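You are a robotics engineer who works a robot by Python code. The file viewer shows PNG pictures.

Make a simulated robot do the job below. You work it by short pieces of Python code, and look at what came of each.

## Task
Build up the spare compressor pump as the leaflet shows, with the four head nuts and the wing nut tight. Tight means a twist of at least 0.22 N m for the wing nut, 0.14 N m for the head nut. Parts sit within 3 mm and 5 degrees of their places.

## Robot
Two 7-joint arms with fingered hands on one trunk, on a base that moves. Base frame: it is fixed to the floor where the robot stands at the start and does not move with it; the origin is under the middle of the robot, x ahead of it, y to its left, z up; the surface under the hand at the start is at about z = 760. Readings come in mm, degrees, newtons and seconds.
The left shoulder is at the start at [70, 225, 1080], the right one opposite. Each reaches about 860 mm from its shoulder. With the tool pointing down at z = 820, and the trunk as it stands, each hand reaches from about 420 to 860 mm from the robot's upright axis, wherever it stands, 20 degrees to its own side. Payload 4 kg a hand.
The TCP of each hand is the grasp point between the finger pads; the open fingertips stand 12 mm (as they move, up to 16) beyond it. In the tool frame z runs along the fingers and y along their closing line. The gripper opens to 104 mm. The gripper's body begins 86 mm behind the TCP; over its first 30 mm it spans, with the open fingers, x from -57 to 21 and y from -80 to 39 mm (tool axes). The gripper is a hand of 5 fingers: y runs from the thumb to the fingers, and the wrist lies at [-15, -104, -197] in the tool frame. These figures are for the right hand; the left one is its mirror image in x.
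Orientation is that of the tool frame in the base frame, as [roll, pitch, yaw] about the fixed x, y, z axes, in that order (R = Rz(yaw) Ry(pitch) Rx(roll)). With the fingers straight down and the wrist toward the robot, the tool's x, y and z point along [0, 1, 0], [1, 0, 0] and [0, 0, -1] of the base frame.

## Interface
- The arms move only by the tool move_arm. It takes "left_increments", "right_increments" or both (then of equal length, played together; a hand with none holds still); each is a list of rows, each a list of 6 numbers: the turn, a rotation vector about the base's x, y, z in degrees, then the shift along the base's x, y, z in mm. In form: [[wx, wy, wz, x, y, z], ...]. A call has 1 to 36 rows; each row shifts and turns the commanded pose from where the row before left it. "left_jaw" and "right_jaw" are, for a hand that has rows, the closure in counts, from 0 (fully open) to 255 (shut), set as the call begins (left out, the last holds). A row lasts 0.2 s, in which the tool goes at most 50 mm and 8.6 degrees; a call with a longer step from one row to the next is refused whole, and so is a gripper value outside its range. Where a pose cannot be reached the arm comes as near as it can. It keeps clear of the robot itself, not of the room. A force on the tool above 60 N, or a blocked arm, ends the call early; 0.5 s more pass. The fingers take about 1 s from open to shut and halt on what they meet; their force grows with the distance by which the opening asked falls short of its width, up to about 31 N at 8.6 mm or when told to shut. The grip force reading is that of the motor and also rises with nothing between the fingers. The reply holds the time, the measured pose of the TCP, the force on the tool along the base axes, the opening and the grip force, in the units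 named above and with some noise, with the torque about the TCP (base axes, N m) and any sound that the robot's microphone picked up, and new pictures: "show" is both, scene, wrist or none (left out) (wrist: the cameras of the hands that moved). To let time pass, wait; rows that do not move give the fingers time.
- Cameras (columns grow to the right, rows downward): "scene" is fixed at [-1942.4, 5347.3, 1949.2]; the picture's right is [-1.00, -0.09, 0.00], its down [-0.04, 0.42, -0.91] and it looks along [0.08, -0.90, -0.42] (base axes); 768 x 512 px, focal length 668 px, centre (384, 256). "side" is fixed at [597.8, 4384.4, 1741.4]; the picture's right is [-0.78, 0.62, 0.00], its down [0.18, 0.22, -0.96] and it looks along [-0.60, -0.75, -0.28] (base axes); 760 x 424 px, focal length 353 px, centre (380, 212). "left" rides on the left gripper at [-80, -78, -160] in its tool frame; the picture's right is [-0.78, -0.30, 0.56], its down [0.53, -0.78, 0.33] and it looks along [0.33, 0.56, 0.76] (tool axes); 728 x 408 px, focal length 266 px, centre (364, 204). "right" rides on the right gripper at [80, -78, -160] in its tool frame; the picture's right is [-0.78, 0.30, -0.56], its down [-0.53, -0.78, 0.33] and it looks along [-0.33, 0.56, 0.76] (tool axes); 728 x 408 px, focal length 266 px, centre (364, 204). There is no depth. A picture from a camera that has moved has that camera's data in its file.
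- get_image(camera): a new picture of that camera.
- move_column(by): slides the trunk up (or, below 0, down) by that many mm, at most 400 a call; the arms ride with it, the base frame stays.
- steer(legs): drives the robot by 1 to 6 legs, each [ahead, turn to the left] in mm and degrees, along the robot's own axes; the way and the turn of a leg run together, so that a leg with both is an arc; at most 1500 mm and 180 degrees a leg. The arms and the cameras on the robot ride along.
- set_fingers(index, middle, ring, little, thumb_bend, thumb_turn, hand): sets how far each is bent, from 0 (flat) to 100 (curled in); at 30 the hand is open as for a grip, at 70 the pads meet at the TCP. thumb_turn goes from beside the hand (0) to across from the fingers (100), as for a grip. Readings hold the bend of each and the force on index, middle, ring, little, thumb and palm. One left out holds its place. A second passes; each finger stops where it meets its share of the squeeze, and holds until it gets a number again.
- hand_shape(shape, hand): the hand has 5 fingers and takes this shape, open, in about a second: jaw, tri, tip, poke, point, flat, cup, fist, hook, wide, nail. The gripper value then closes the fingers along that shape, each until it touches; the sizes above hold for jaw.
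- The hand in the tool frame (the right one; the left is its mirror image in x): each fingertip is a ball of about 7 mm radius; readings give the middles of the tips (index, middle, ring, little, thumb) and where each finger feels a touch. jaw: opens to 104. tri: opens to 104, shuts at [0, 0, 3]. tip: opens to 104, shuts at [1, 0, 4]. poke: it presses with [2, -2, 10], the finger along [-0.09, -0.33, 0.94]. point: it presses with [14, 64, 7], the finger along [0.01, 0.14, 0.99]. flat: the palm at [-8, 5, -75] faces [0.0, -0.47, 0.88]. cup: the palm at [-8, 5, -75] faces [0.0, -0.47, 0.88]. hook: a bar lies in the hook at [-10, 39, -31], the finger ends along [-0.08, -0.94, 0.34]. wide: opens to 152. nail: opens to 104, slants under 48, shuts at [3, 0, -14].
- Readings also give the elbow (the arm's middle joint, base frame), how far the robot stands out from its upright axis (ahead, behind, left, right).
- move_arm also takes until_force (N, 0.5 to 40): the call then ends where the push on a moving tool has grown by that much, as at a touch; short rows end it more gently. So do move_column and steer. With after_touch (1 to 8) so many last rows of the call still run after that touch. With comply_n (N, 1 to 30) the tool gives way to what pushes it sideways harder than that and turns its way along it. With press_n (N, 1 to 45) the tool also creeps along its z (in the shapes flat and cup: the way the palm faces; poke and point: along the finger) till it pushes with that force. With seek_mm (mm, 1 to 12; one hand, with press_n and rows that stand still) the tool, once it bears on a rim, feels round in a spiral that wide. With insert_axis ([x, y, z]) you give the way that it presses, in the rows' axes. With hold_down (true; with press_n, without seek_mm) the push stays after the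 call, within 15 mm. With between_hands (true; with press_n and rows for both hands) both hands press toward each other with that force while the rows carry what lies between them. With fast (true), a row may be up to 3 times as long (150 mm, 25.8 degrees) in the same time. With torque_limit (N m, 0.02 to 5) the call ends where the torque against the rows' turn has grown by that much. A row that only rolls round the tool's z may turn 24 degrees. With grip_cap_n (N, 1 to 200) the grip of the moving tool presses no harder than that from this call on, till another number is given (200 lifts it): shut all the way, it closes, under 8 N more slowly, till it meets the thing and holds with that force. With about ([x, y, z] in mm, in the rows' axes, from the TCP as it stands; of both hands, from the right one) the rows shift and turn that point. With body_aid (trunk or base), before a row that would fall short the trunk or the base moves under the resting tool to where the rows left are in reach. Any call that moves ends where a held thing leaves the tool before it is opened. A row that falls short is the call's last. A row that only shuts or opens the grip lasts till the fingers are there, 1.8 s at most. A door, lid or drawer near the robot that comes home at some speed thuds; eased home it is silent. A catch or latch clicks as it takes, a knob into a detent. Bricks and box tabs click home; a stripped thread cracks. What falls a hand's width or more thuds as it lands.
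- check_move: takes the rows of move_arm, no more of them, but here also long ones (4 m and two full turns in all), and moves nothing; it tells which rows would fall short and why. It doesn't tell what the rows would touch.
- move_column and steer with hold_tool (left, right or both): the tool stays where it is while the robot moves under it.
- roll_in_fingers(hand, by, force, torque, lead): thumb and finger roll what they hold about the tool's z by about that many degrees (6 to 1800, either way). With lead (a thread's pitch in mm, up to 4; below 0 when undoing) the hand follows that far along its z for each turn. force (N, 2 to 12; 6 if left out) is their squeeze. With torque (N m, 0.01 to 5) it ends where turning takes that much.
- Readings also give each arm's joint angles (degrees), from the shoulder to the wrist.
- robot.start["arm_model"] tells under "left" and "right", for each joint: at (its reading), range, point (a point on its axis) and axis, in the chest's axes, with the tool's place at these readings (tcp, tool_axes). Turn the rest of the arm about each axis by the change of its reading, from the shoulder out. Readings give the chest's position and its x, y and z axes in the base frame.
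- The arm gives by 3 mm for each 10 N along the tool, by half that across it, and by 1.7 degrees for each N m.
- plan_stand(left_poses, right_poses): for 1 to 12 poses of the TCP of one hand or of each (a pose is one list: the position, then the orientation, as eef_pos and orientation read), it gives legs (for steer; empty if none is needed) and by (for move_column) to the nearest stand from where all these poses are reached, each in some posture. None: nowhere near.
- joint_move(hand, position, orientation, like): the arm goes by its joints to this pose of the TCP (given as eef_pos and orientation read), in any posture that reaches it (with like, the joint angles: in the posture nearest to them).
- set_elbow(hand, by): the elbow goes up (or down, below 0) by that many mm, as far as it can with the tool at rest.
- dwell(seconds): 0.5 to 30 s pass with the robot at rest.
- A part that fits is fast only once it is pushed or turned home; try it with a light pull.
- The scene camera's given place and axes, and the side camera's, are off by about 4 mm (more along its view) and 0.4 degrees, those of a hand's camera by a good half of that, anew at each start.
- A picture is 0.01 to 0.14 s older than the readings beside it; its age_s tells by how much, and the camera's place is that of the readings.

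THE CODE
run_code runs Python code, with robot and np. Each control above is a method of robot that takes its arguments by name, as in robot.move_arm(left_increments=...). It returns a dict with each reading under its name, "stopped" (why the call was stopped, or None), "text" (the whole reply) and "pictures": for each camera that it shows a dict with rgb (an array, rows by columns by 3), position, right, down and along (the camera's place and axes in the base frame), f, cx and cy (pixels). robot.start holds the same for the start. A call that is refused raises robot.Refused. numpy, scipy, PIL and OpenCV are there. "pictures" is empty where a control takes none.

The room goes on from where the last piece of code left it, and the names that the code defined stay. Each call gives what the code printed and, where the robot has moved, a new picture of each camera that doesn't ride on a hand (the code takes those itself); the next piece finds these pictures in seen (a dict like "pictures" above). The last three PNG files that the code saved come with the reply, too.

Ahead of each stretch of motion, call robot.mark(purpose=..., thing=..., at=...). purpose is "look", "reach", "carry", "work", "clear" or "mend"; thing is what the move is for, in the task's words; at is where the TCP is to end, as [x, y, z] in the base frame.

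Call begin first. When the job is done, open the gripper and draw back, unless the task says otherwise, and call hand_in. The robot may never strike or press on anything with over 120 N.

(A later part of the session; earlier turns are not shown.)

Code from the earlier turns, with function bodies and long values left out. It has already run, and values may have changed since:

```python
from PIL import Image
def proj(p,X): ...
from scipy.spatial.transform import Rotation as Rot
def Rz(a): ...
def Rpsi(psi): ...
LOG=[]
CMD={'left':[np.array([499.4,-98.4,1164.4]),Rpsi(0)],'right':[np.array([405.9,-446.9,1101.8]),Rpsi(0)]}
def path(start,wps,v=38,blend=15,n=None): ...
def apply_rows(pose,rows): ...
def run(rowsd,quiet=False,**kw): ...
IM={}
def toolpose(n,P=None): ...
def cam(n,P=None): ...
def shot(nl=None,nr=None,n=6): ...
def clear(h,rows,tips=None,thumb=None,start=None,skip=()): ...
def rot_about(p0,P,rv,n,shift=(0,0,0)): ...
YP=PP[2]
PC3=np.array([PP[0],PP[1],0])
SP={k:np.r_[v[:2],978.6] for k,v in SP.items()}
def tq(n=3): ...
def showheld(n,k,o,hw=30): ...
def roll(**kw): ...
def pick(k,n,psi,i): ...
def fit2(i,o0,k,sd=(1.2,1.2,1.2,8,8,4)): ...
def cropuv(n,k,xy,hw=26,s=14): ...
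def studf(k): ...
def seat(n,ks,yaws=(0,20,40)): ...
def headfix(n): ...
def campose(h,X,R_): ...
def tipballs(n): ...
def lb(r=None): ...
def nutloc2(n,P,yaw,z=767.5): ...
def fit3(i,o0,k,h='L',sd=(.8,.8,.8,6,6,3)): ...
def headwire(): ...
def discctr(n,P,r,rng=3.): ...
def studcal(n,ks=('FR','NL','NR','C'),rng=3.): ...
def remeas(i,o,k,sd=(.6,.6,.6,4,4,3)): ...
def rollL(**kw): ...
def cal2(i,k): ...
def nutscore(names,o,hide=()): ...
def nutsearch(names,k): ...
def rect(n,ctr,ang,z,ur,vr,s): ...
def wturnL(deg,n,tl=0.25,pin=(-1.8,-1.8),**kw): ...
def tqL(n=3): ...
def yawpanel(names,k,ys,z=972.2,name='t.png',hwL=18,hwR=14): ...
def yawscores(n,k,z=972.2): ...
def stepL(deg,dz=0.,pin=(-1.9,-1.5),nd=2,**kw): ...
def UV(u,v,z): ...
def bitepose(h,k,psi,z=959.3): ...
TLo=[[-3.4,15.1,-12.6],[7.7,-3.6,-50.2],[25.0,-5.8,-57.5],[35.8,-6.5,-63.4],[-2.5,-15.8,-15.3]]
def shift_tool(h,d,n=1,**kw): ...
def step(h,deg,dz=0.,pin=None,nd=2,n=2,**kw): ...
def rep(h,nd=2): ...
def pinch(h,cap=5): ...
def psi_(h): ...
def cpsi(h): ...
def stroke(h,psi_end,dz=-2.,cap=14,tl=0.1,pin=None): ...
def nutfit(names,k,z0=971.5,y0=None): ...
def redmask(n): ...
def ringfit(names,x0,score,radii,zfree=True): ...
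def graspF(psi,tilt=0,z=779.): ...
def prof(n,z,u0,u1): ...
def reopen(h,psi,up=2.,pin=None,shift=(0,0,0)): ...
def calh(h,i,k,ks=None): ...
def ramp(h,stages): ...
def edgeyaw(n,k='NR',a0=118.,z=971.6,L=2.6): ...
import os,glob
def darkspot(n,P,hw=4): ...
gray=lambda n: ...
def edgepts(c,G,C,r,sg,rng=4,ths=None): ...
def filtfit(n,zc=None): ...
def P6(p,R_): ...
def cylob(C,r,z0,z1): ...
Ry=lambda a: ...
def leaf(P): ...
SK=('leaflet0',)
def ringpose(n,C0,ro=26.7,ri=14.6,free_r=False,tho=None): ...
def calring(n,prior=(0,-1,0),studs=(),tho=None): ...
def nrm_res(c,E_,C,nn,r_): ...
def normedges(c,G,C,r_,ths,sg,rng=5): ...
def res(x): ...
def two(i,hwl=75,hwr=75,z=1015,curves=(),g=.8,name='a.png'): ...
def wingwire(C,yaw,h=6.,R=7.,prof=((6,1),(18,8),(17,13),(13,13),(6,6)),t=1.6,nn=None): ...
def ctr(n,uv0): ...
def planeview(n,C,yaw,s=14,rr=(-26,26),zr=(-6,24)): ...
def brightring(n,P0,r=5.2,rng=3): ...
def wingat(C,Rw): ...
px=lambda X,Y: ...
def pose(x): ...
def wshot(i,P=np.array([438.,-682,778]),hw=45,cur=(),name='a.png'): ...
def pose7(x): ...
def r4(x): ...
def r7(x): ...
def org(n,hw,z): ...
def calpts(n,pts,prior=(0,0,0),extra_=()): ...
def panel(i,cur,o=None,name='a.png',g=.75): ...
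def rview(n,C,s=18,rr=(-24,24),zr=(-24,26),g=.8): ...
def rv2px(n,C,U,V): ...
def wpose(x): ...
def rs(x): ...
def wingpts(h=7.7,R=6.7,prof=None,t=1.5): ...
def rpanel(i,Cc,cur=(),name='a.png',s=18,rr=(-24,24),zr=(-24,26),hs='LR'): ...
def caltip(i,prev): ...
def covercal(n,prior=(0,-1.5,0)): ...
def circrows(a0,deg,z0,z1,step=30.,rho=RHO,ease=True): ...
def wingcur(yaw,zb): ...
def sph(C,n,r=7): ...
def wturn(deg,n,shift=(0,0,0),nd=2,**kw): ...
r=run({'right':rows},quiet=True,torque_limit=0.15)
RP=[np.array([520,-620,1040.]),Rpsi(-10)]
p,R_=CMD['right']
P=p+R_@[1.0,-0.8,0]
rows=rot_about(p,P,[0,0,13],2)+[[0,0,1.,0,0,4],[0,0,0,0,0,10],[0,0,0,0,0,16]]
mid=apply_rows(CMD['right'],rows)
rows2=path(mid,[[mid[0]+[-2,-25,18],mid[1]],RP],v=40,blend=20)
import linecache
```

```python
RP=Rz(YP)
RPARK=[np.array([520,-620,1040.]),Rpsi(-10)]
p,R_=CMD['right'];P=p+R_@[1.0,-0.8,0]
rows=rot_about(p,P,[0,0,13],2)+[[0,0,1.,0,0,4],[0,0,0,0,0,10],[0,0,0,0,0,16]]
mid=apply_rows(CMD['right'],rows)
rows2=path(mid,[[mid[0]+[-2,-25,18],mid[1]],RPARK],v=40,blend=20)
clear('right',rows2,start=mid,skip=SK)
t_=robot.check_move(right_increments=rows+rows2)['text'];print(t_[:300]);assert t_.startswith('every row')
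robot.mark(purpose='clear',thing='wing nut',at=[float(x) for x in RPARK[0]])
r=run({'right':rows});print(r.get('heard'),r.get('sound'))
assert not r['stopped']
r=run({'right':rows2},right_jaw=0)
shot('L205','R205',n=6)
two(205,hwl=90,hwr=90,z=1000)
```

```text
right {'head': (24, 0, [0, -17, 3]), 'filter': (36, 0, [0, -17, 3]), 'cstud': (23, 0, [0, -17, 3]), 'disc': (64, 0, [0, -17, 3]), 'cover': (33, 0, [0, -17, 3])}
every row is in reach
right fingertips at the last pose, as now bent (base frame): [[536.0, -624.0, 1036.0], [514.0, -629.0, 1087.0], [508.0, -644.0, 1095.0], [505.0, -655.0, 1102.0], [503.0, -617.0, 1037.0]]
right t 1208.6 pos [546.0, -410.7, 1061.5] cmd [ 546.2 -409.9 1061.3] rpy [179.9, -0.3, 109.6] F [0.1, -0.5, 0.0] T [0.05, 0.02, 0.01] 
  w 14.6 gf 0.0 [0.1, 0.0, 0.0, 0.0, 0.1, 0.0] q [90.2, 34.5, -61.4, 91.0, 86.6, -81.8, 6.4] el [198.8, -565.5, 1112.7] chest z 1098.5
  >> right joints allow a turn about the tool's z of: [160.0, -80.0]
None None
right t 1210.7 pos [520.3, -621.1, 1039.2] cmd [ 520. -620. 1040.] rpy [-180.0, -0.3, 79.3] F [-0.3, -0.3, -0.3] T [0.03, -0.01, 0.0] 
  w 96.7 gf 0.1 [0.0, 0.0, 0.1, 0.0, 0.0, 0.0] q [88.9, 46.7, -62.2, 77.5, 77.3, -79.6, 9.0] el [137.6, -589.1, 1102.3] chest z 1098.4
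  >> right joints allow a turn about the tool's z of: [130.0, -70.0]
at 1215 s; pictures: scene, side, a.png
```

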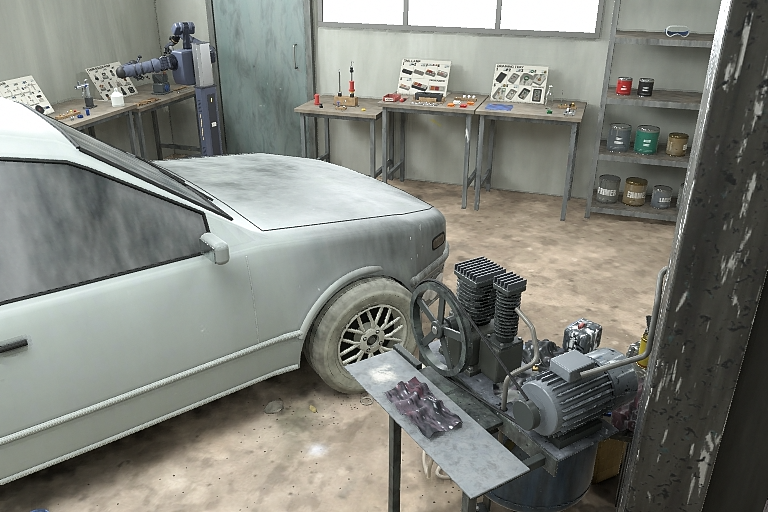

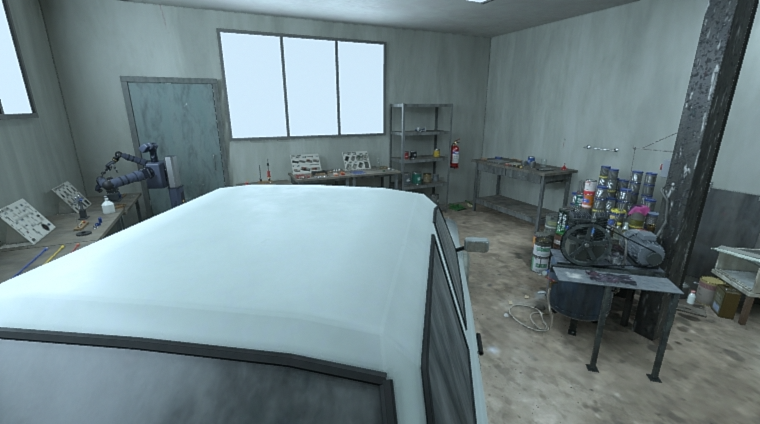

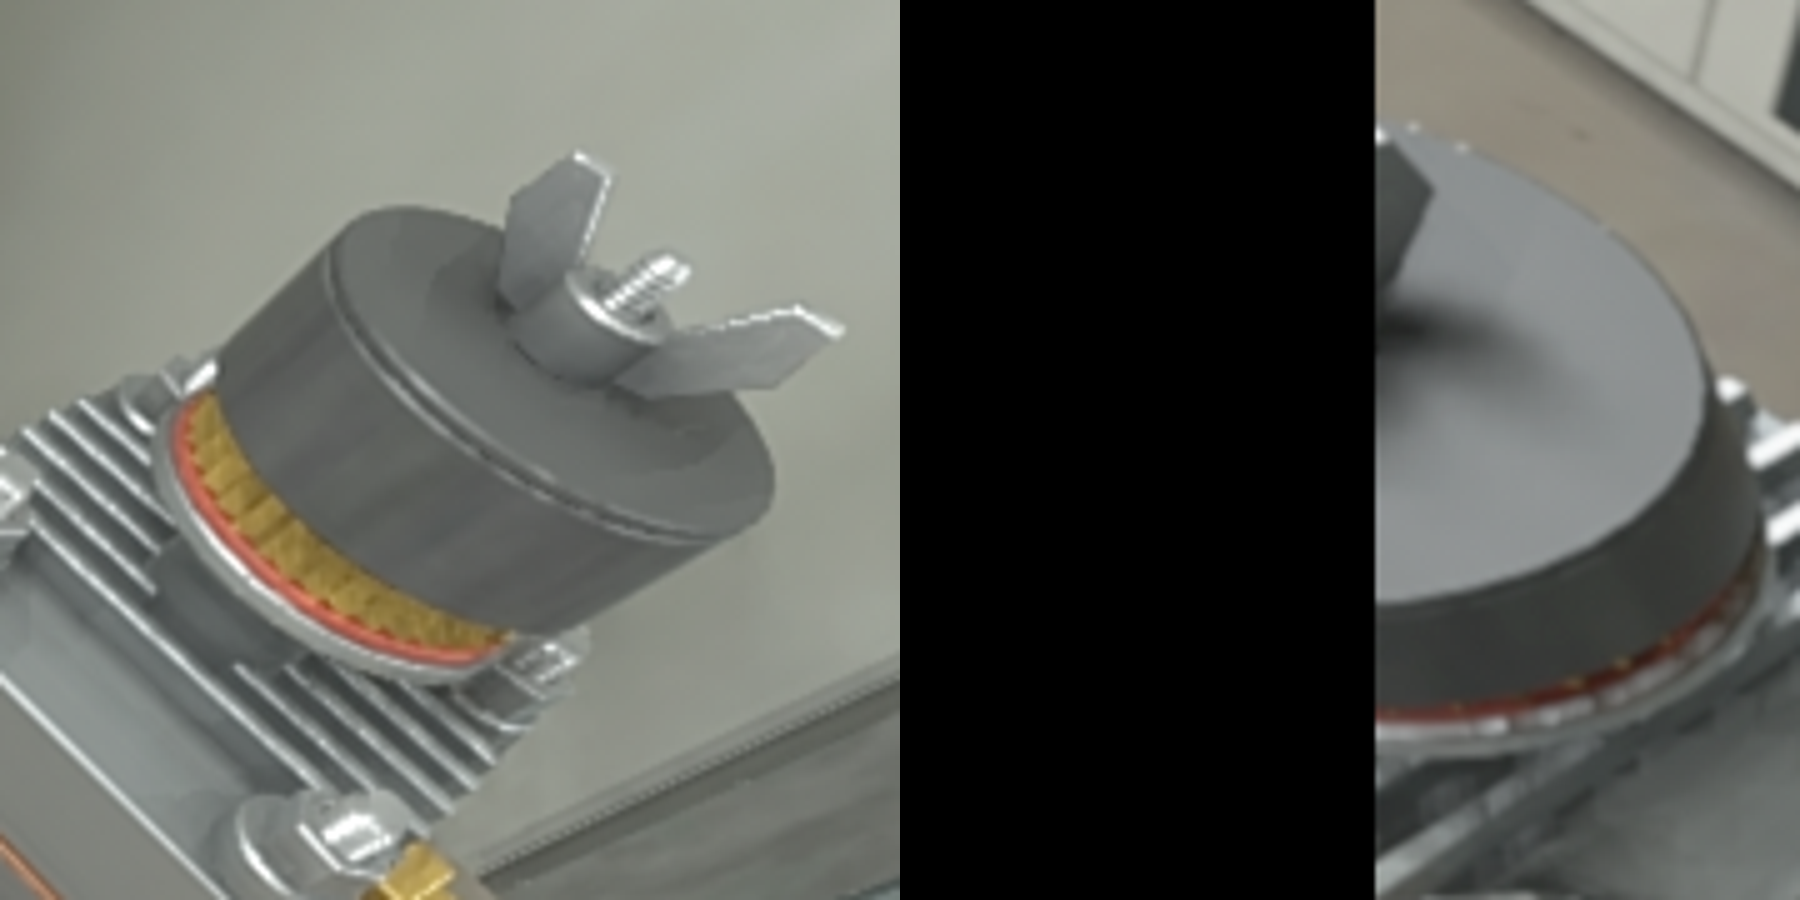

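```python
for n in ('L205','R205'):
    Image.fromarray(IM[n]['rgb']).resize((1456,816),Image.LANCZOS).save(n+'.png')
import glob;print(sorted(glob.glob('*.png'))[:200])
```

```text
['L205.png', 'L25.png', 'L26.png', 'L27.png', 'L28.png', 'L29.png', 'L30.png', 'L31.png', 'L34.png', 'L35.png', 'L36.png', 'L37.png', 'L40.png', 'L43.png', 'L44.png', 'L45.png', 'L46.png', 'L47.png', 'L48.png', 'L49.png', 'L50.png', 'L51.png', 'L52.png', 'L53.png', 'L54.png', 'L57.png', 'L58.png', 'L59.png', 'L66.png', 'R205.png', 'R25.png', 'R26.png', 'R27.png', 'R28.png', 'R29.png', 'R30.png', 'R31.png', 'R34.png', 'R35.png', 'R36.png', 'R37.png', 'R40.png', 'R43.png', 'R45.png', 'R46.png', 'R47.png', 'R48.png', 'R49.png', 'R52.png', 'R53.png', 'R54.png', 'R59.png', 'R60.png', 'R61.png', 'R63.png', 'R66.png', 'a.png', 'b.png', 'c.png', 'l.png', 'l2.png', 'r.png', 'r2.png', 's.png']
at 1215 s; pictures: L205.png, R205.png
```

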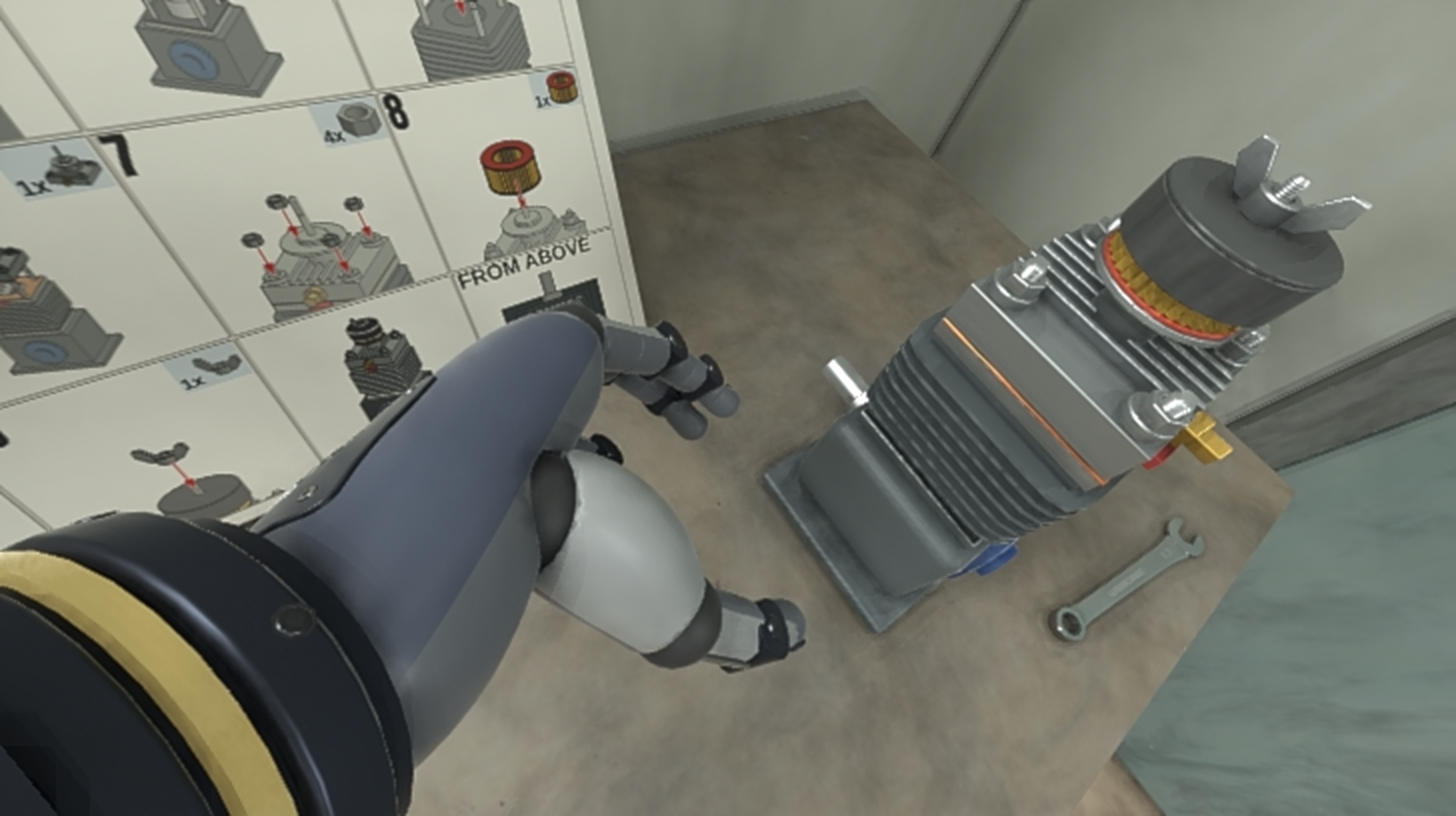

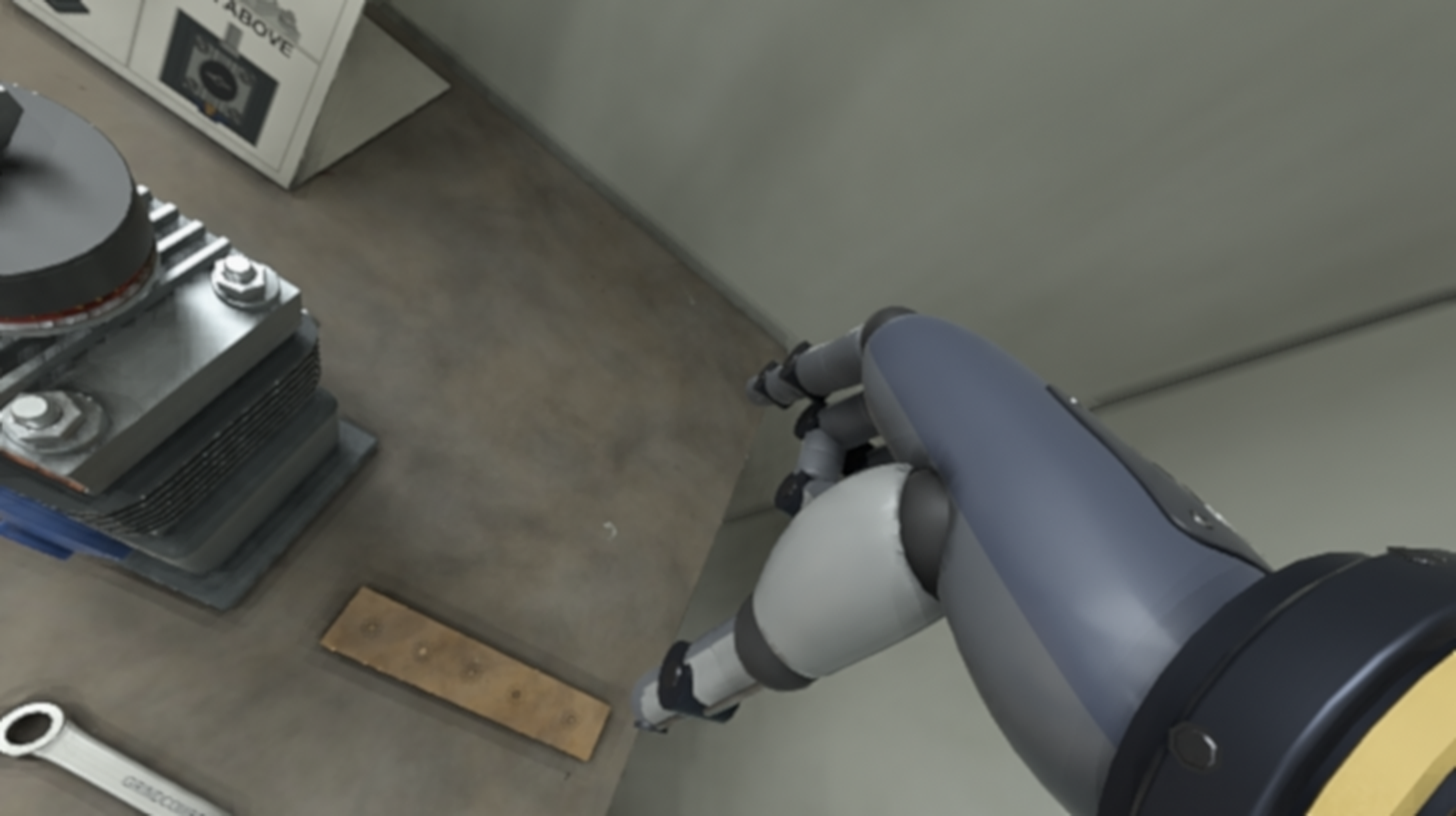

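```python
IM['L205']['d']=np.array([0,-1.,0,0,0,0]);
try: studcal('L205',ks=('NL','FL','C'),rng=4)
except Exception as e: print(e)
yawpanel(['L205'],'FL',[-10,0,10],name='a.png')
b=bitepose('left','FL',-59,982.)
wps=[[np.array([612,-325,975.]),Rot.from_matrix(Rpsi(-50)).as_matrix()],[b[0]+[3,8,4],b[1]],b]
rowsL=path(CMD['left'],wps,v=36,blend=20)
print(len(rowsL));clear('left',rowsL,TLo,skip=SK);clear('left',rowsL[:len(rowsL)//2],skip=SK)
dn=[[0,0,0,0,0,-23.]]
print(robot.check_move(left_increments=rowsL+dn+[[0,0,-7,0,0,0]]*3)['text'][:400])
clear('left',[[0,0,0,0,0,-5.]]*5,TLo,start=b,skip=SK)
```

```text
NL [10.1 -1.2 -0.6] FL [9.6 0.4 0. ] C [4.8 2.  4. ] 
 L205 [-0.6 -0.7 -0.2  0.   0.7  0.1] res [ 0.6  1.3  0.1  0.1 -1.3 -2.5]
12
left {'studs': (12, 11, [-2, -16, -15]), 'cyl': (55, 9, [-3, 15, -13]), 'head': (14, 11, [-2, -16, -15]), 'filter': (11, 11, [-4, -20, -50]), 'cstud': (30, 11, [-4, -20, -50]), 'disc': (15, 11, [-2, -16, -15]), 'cover': (7, 11, [-4, -20, -50])}
left {'studs': (61, 5, [-9, 43, 4]), 'cyl': (43, 5, [-9, 43, 4]), 'head': (50, 5, [-9, 43, 4])}
every row is in reach
left fingertips at the last pose, as now bent (base frame): [[588.0, -431.0, 955.0], [606.0, -428.0, 955.0], [613.0, -376.0, 1013.0], [623.0, -373.0, 1020.0], [582.0, -344.0, 955.0]]
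left {'studs': (0, 4, [-2, -16, -15]), 'cyl': (31, 4, [-2, -16, -15]), 'head': (-5, 4, [-2, -16, -15]), 'filter': (5, 2, [-4, -20, -50]), 'cstud': (30, 0, [-4, -20, -50]), 'disc': (12, 1, [-2, -16, -15]), 'cover': (2, 2, [-4, -20, -50])}
at 1218 s; pictures: scene, side, a.png
```

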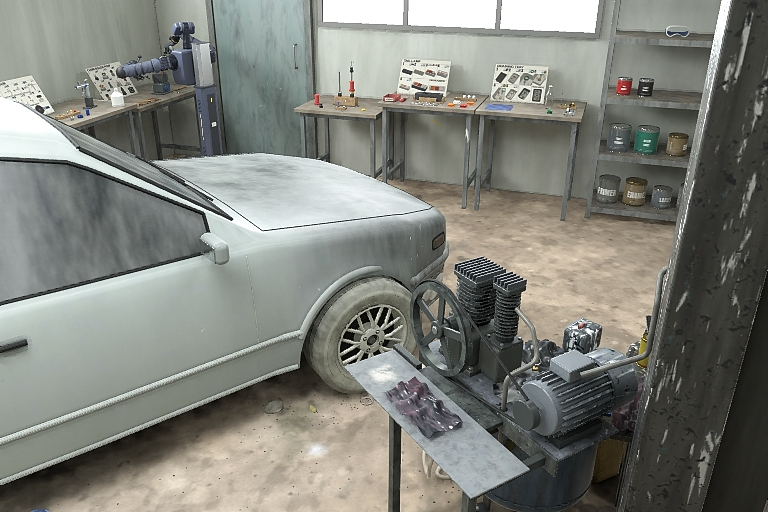

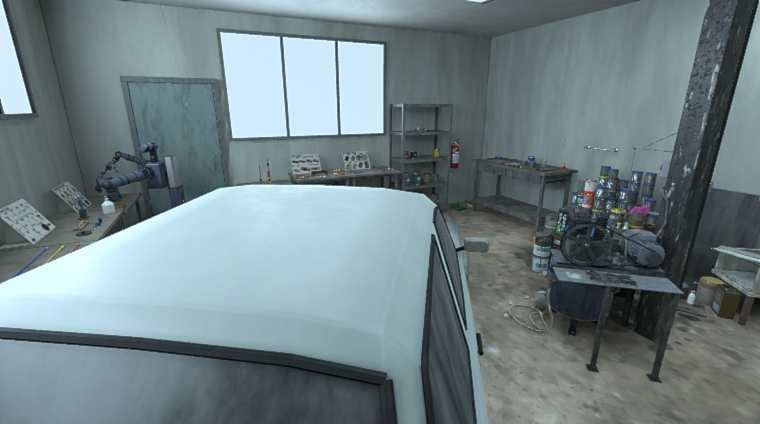

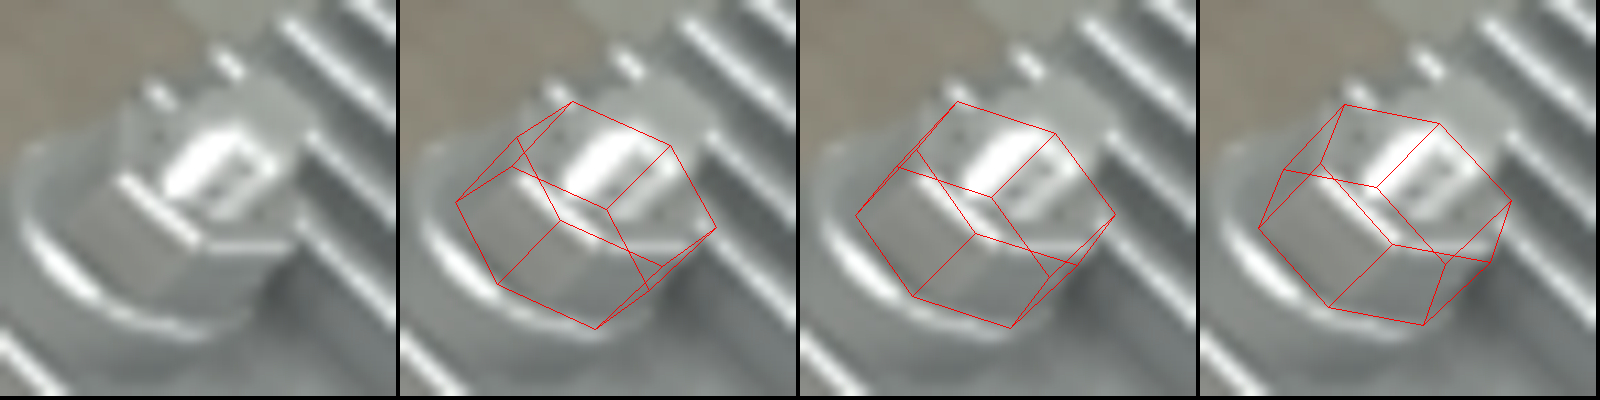

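```python
cands=[]
for n in IM:
    try: i=int(n[1:])
    except: continue
    if i<100: continue
    c=cam(n);P=SP['FL']+[0,0,-8];u,v=proj(c,P);d=(P-c['position'])@c['along']
    if d>0 and 10<u<718 and 10<v<398 and d<190: cands.append((n,int(d),np.round(c['position']).astype(int).tolist()))
print(cands)
```

```text
[('L100', 185, [599, -187, 1075]), ('R100', 168, [508, -329, 1129]), ('L101', 186, [598, -187, 1075]), ('R101', 169, [507, -328, 1129]), ('L102', 186, [596, -187, 1076]), ('R102', 162, [508, -328, 1120]), ('L103', 186, [597, -187, 1076]), ('R103', 159, [508, -328, 1117]), ('L104', 185, [595, -188, 1075]), ('R104', 159, [508, -328, 1116]), ('L105', 186, [597, -187, 1076]), ('L108', 188, [597, -185, 1078]), ('R108', 187, [562, -284, 1132]), ('L109', 188, [597, -185, 1079]), ('R109', 186, [561, -283, 1129]), ('L110', 187, [599, -187, 1078]), ('R110', 189, [560, -280, 1131]), ('L111', 186, [597, -187, 1077]), ('R111', 183, [561, -282, 1125]), ('L112', 187, [597, -186, 1077]), ('R112', 186, [561, -280, 1126]), ('R113', 164, [497, -527, 1102]), ('R116', 163, [496, -527, 1101]), ('R117', 164, [496, -527, 1101]), ('R118', 163, [496, -527, 1101]), ('L119', 184, [478, -415, 1122]), ('R119', 164, [496, -527, 1101]), ('L120', 185, [479, -415, 1123]), ('R120', 164, [496, -527, 1101]), ('L121', 183, [478, -415, 1120]), ('R121', 164, [496, -527, 1101]), ('L122', 182, [474, -394, 1119]), ('R122', 164, [495, -526, 1102]), ('L123', 184, [478, -354, 1121]), ('R123', 165, [495, -525, 1102]), ('L124', 183, [483, -341, 1120]), ('R124', 166, [495, -526, 1103]), ('R125', 163, [496, -526, 1101]), ('L126', 183, [478, -418, 1119]), ('R126', 164, [496, -527, 1101]), ('L127', 183, [478, -418, 1120]), ('R127', 164, [496, -526, 1101]), ('L128', 184, [482, -430, 1120]), ('R128', 164, [496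, -527, 1101]), ('L129', 181, [476, -376, 1119]), ('R129', 164, [496, -526, 1102]), ('L130', 183, [484, -339, 1120]), ('R130', 164, [496, -525, 1101]), ('L132', 189, [505, -480, 1120]), ('L134', 187, [507, -480, 1118]), ('L135', 188, [507, -482, 1118]), ('R143', 179, [473, -406, 1114]), ('R144', 157, [513, -360, 1117]), ('R146', 168, [488, -381, 1116]), ('R147', 175, [476, -399, 1115]), ('R148', 173, [476, -399, 1112]), ('R149', 158, [502, -368, 1113]), ('R150', 156, [508, -364, 1113]), ('R153', 175, [496, -329, 1128]), ('R154', 166, [495, -328, 1115]), ('R155', 166, [497, -329, 1118]), ('R156', 166, [492, -329, 1114]), ('R157', 168, [493, -328, 1118]), ('R158', 145, [528, -331, 1113]), ('R159', 148, [528, -330, 1115]), ('R160', 171, [481, -331, 1114]), ('R161', 173, [483, -331, 1116]), ('R162', 178, [476, -332, 1117]), ('R163', 175, [476, -333, 1115]), ('R164', 170, [485, -330, 1114]), ('R165', 168, [489, -329, 1115]), ('R166', 168, [491, -329, 1117]), ('R167', 164, [491, -329, 1112]), ('R168', 168, [490, -329, 1116]), ('R169', 172, [482, -331, 1115]), ('R170', 171, [483, -331, 1115]), ('R171', 170, [484, -330, 1114]), ('R172', 158, [507, -326, 1113]), ('R173', 183, [499, -331, 1144]), ('R205', 169, [462, -529, 1195])]
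at 1218 s; pictures: none, as the robot has not moved
```

```python
for n in ['L131','L140','L150','L160','L173','L181','L192','L204','L205','R150','R158','R172']:
    if n in IM:
        c=cam(n);P=SP['FL']+[0,0,-8];print(n,np.round(c['position']),np.round(proj(c,P)),np.round((P-c['position'])@c['along']),np.round(IM[n]['d'],2))
IM['L205']['d']=np.array([0,-1.,0,0,0,0]);studcal('L205',ks=('NL','FL'),rng=4)
yawpanel(['L205','L192','R158','R172'],'FL',[0,10,20,30],z=971.8,name='a.png')
```

```text
L131 [ 507. -479. 1138.] [412. 174.] 202.0 [ 0.4 -0.9  0.2  0.   0.  -0.1]
L140 [ 447. -454. 1119.] [355. 168.] 212.0 [ 0.1 -0.6 -0.6 -0.  -0.  -0.1]
L173 [ 745. -239. 1026.] [  38. -416.] -80.0 [0. 0. 0. 0. 0. 0.]
L181 [ 595. -180. 1094.] [514. 137.] 205.0 [-0.6  1.2  1.5 -0.2  0.1 -0.1]
L192 [ 595. -180. 1095.] [514. 137.] 205.0 [-0.7  1.2  1.7 -0.  -0.  -0. ]
L204 [ 595. -181. 1096.] [512. 139.] 206.0 [-0.7  1.2  1.7 -0.  -0.  -0. ]
L205 [ 597. -183. 1094.] [514. 139.] 203.0 [-0.6 -0.7 -0.2  0.   0.7  0.1]
R150 [ 508. -364. 1113.] [281. 191.] 156.0 [ 0.9 -1.4 -0.2 -0.   0.1  0.2]
R158 [ 528. -331. 1113.] [237. 167.] 146.0 [-0.1 -1.8  0.   0.   0.   0. ]
R172 [ 507. -326. 1113.] [263. 149.] 159.0 [ 0.3 -1.9  0.7  0.  -0.  -0.1]
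NL [10.1 -1.2 -0.6] FL [9.6 0.4 0. ] 
 L205 [-0.2  0.1  0.6 -0.   0.1  0. ] res [ 0.4  0.1 -0.6 -0.1]
at 1218 s; pictures: a.png
```

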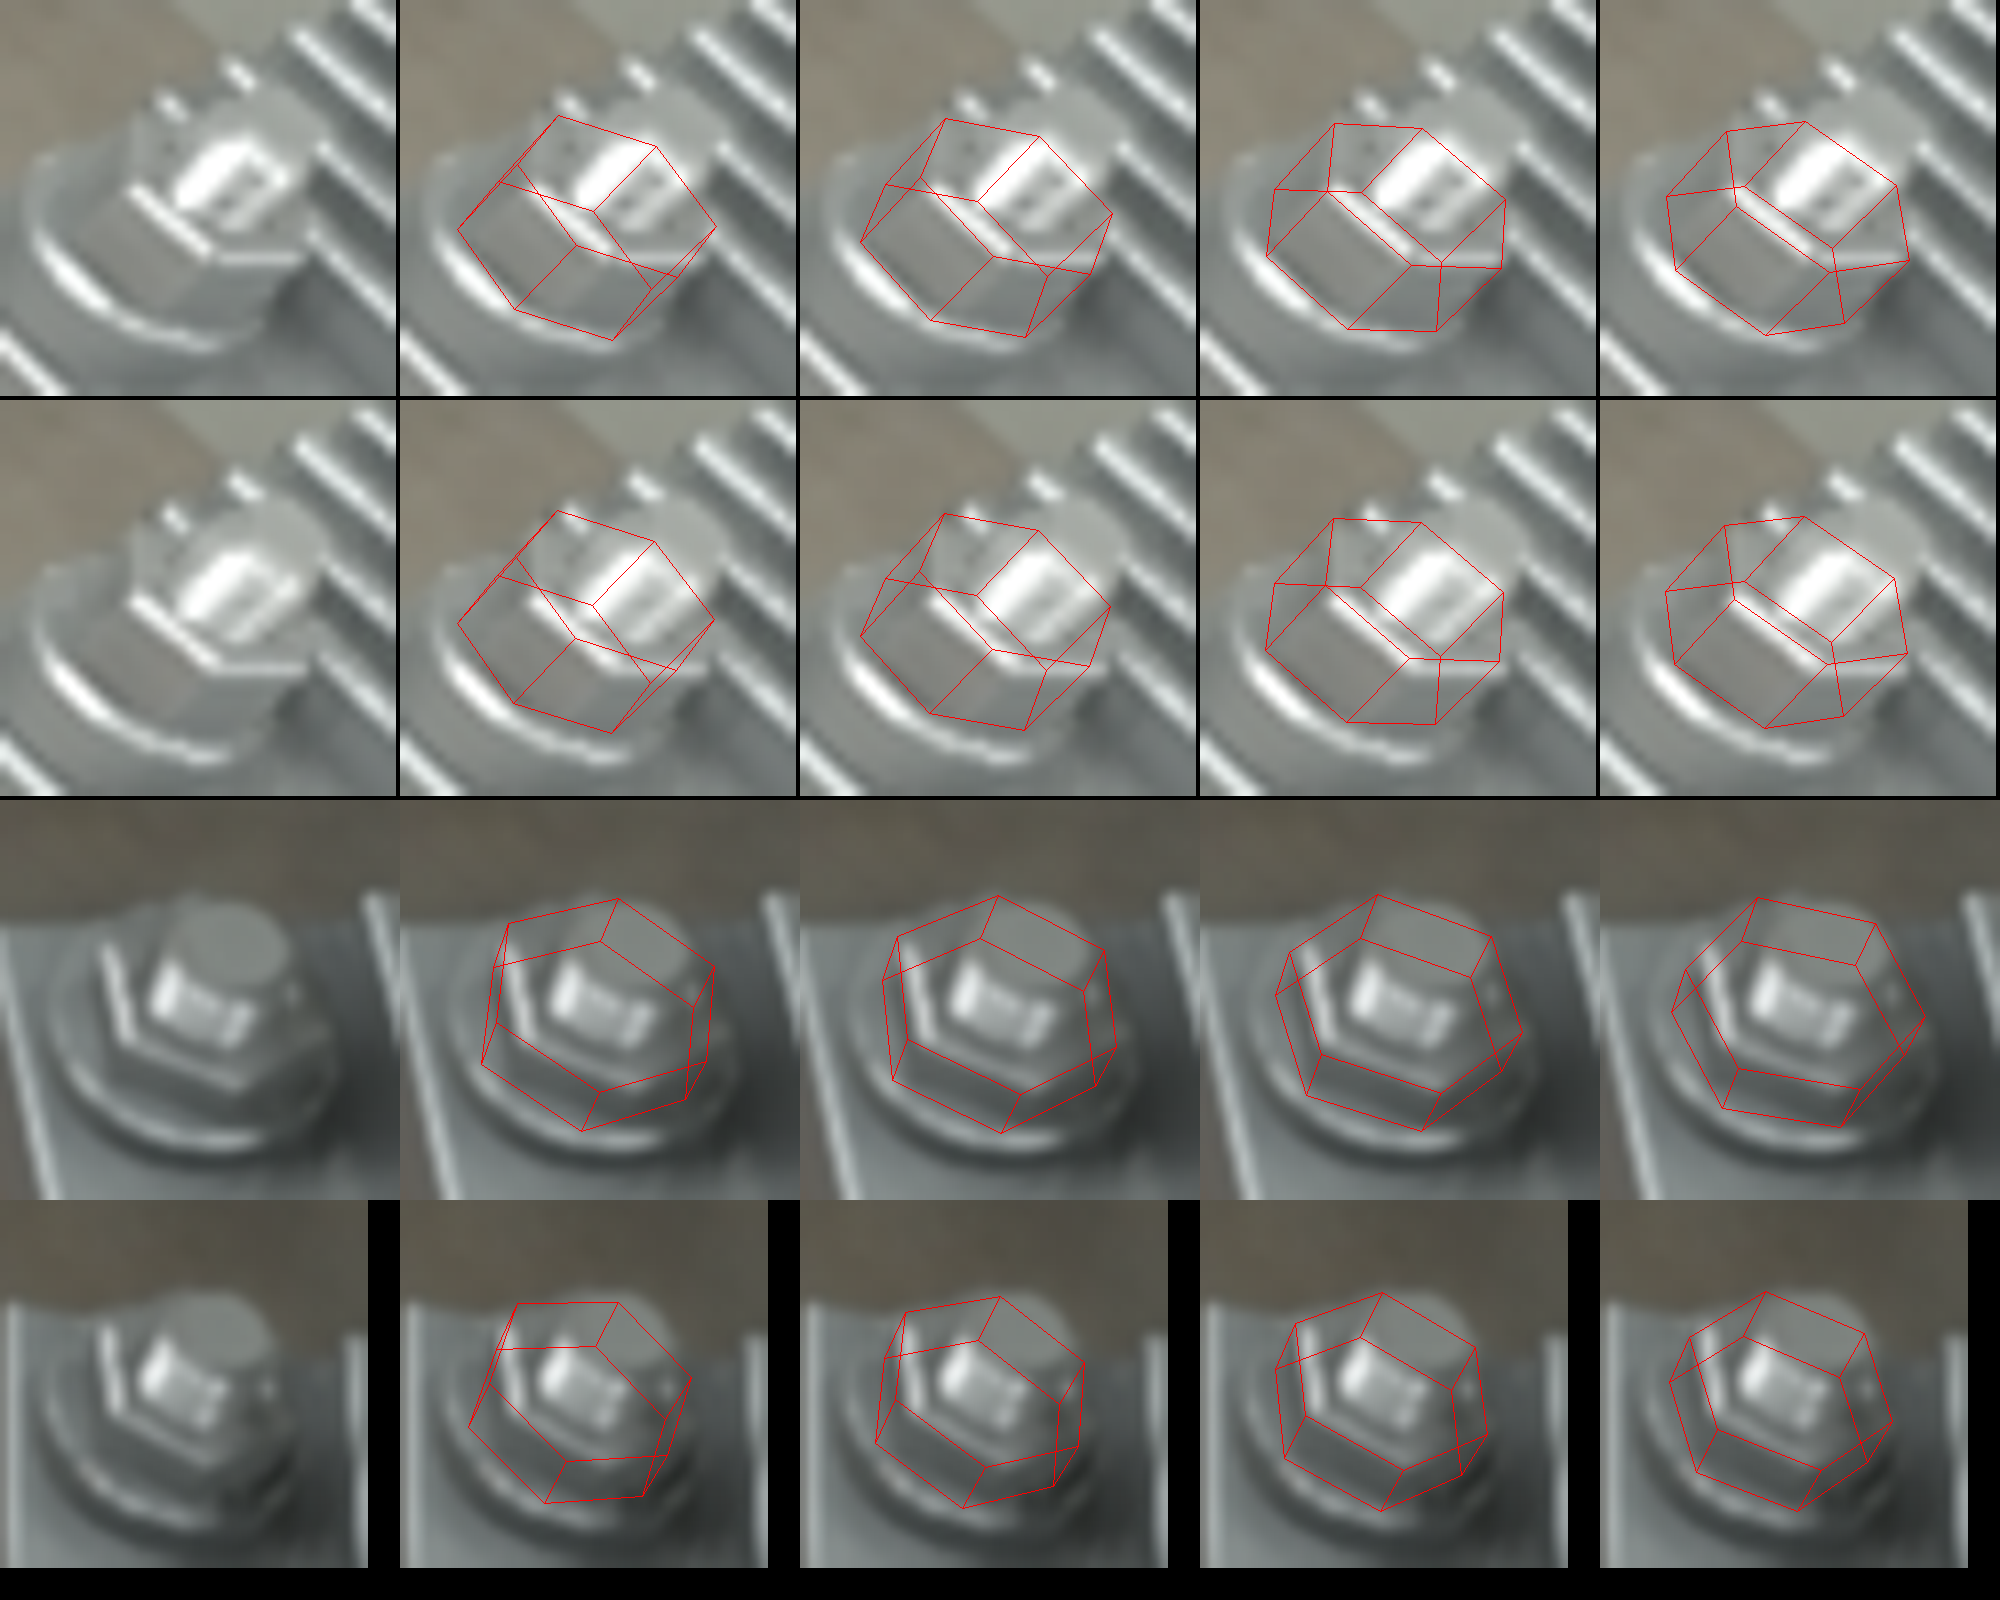

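```python
for n in ['L122','L123','L124','L126','L127','L128','L129','L130','L131','L132','L135']:
    if n in IM:
        p,Rt=toolpose(n);y=Rt[:,1];print(n,np.round(p,1),'psi %.0f'%np.degrees(np.arctan2(y[1],y[0])),np.round(IM[n]['d'],1))
yawpanel(['R125','R126','R127','R130','L131','L135'],'FL',[0,20,40],z=971.8,name='a.png')
```

```text
L122 [ 587.3 -386.3  959.2] psi -41 [ 0.1 -0.8  0.3  0.   0.  -0.2]
L123 [ 587.3 -386.9  960.7] psi -62 [-0.6 -1.  -0.5  0.  -0.  -0.1]
L124 [ 587.4 -387.7  960.7] psi -69 [-1.  -1.8 -0.5 -0.  -0.  -0.1]
L126 [ 587.4 -385.   959.4] psi -28 [-0.6 -0.6  0.6  0.   0.  -0.1]
L127 [ 587.3 -384.8  959.7] psi -28 [-0.8 -0.7  0.8 -0.  -0.  -0.1]
L128 [ 586.8 -384.9  960.5] psi -22 [ 0.2 -1.4 -0.9 -0.  -0.   0.1]
L129 [ 589.7 -385.   959.4] psi -50 [-0.  -1.1  0.2  0.   0.  -0.1]
L130 [ 587.9 -387.2  960.4] psi -70 [-0.1 -1.2  0.2 -0.  -0.1  0. ]
L131 [ 522.  -366.2  977.7] psi 37 [ 0.4 -0.9  0.2  0.   0.  -0.1]
L132 [ 520.  -367.9  959.8] psi 37 [-0.8 -0.8 -0.3 -0.   0.   0. ]
L135 [ 519.5 -367.8  959. ] psi 38 [-0.5 -0.7  0.5 -0.  -0.   0.1]
at 1218 s; pictures: none, as the robot has not moved
```

View a.png

```text
The path a.png is not an absolute path, it should start with `/`. Maybe you meant /a.png?
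```

```python
print(os.getcwd(),Image.open('a.png').size)
yawpanel(['R125','R126','R127','R130'],'FL',[0,20,40],z=971.8,name='b.png')
yawpanel(['L126','L130','L131','L135'],'FL',[0,20,40],z=971.8,name='c.png')
```

```text
/workdir/runs/start0 (1600, 2400)
at 1218 s; pictures: b.png, c.png
```

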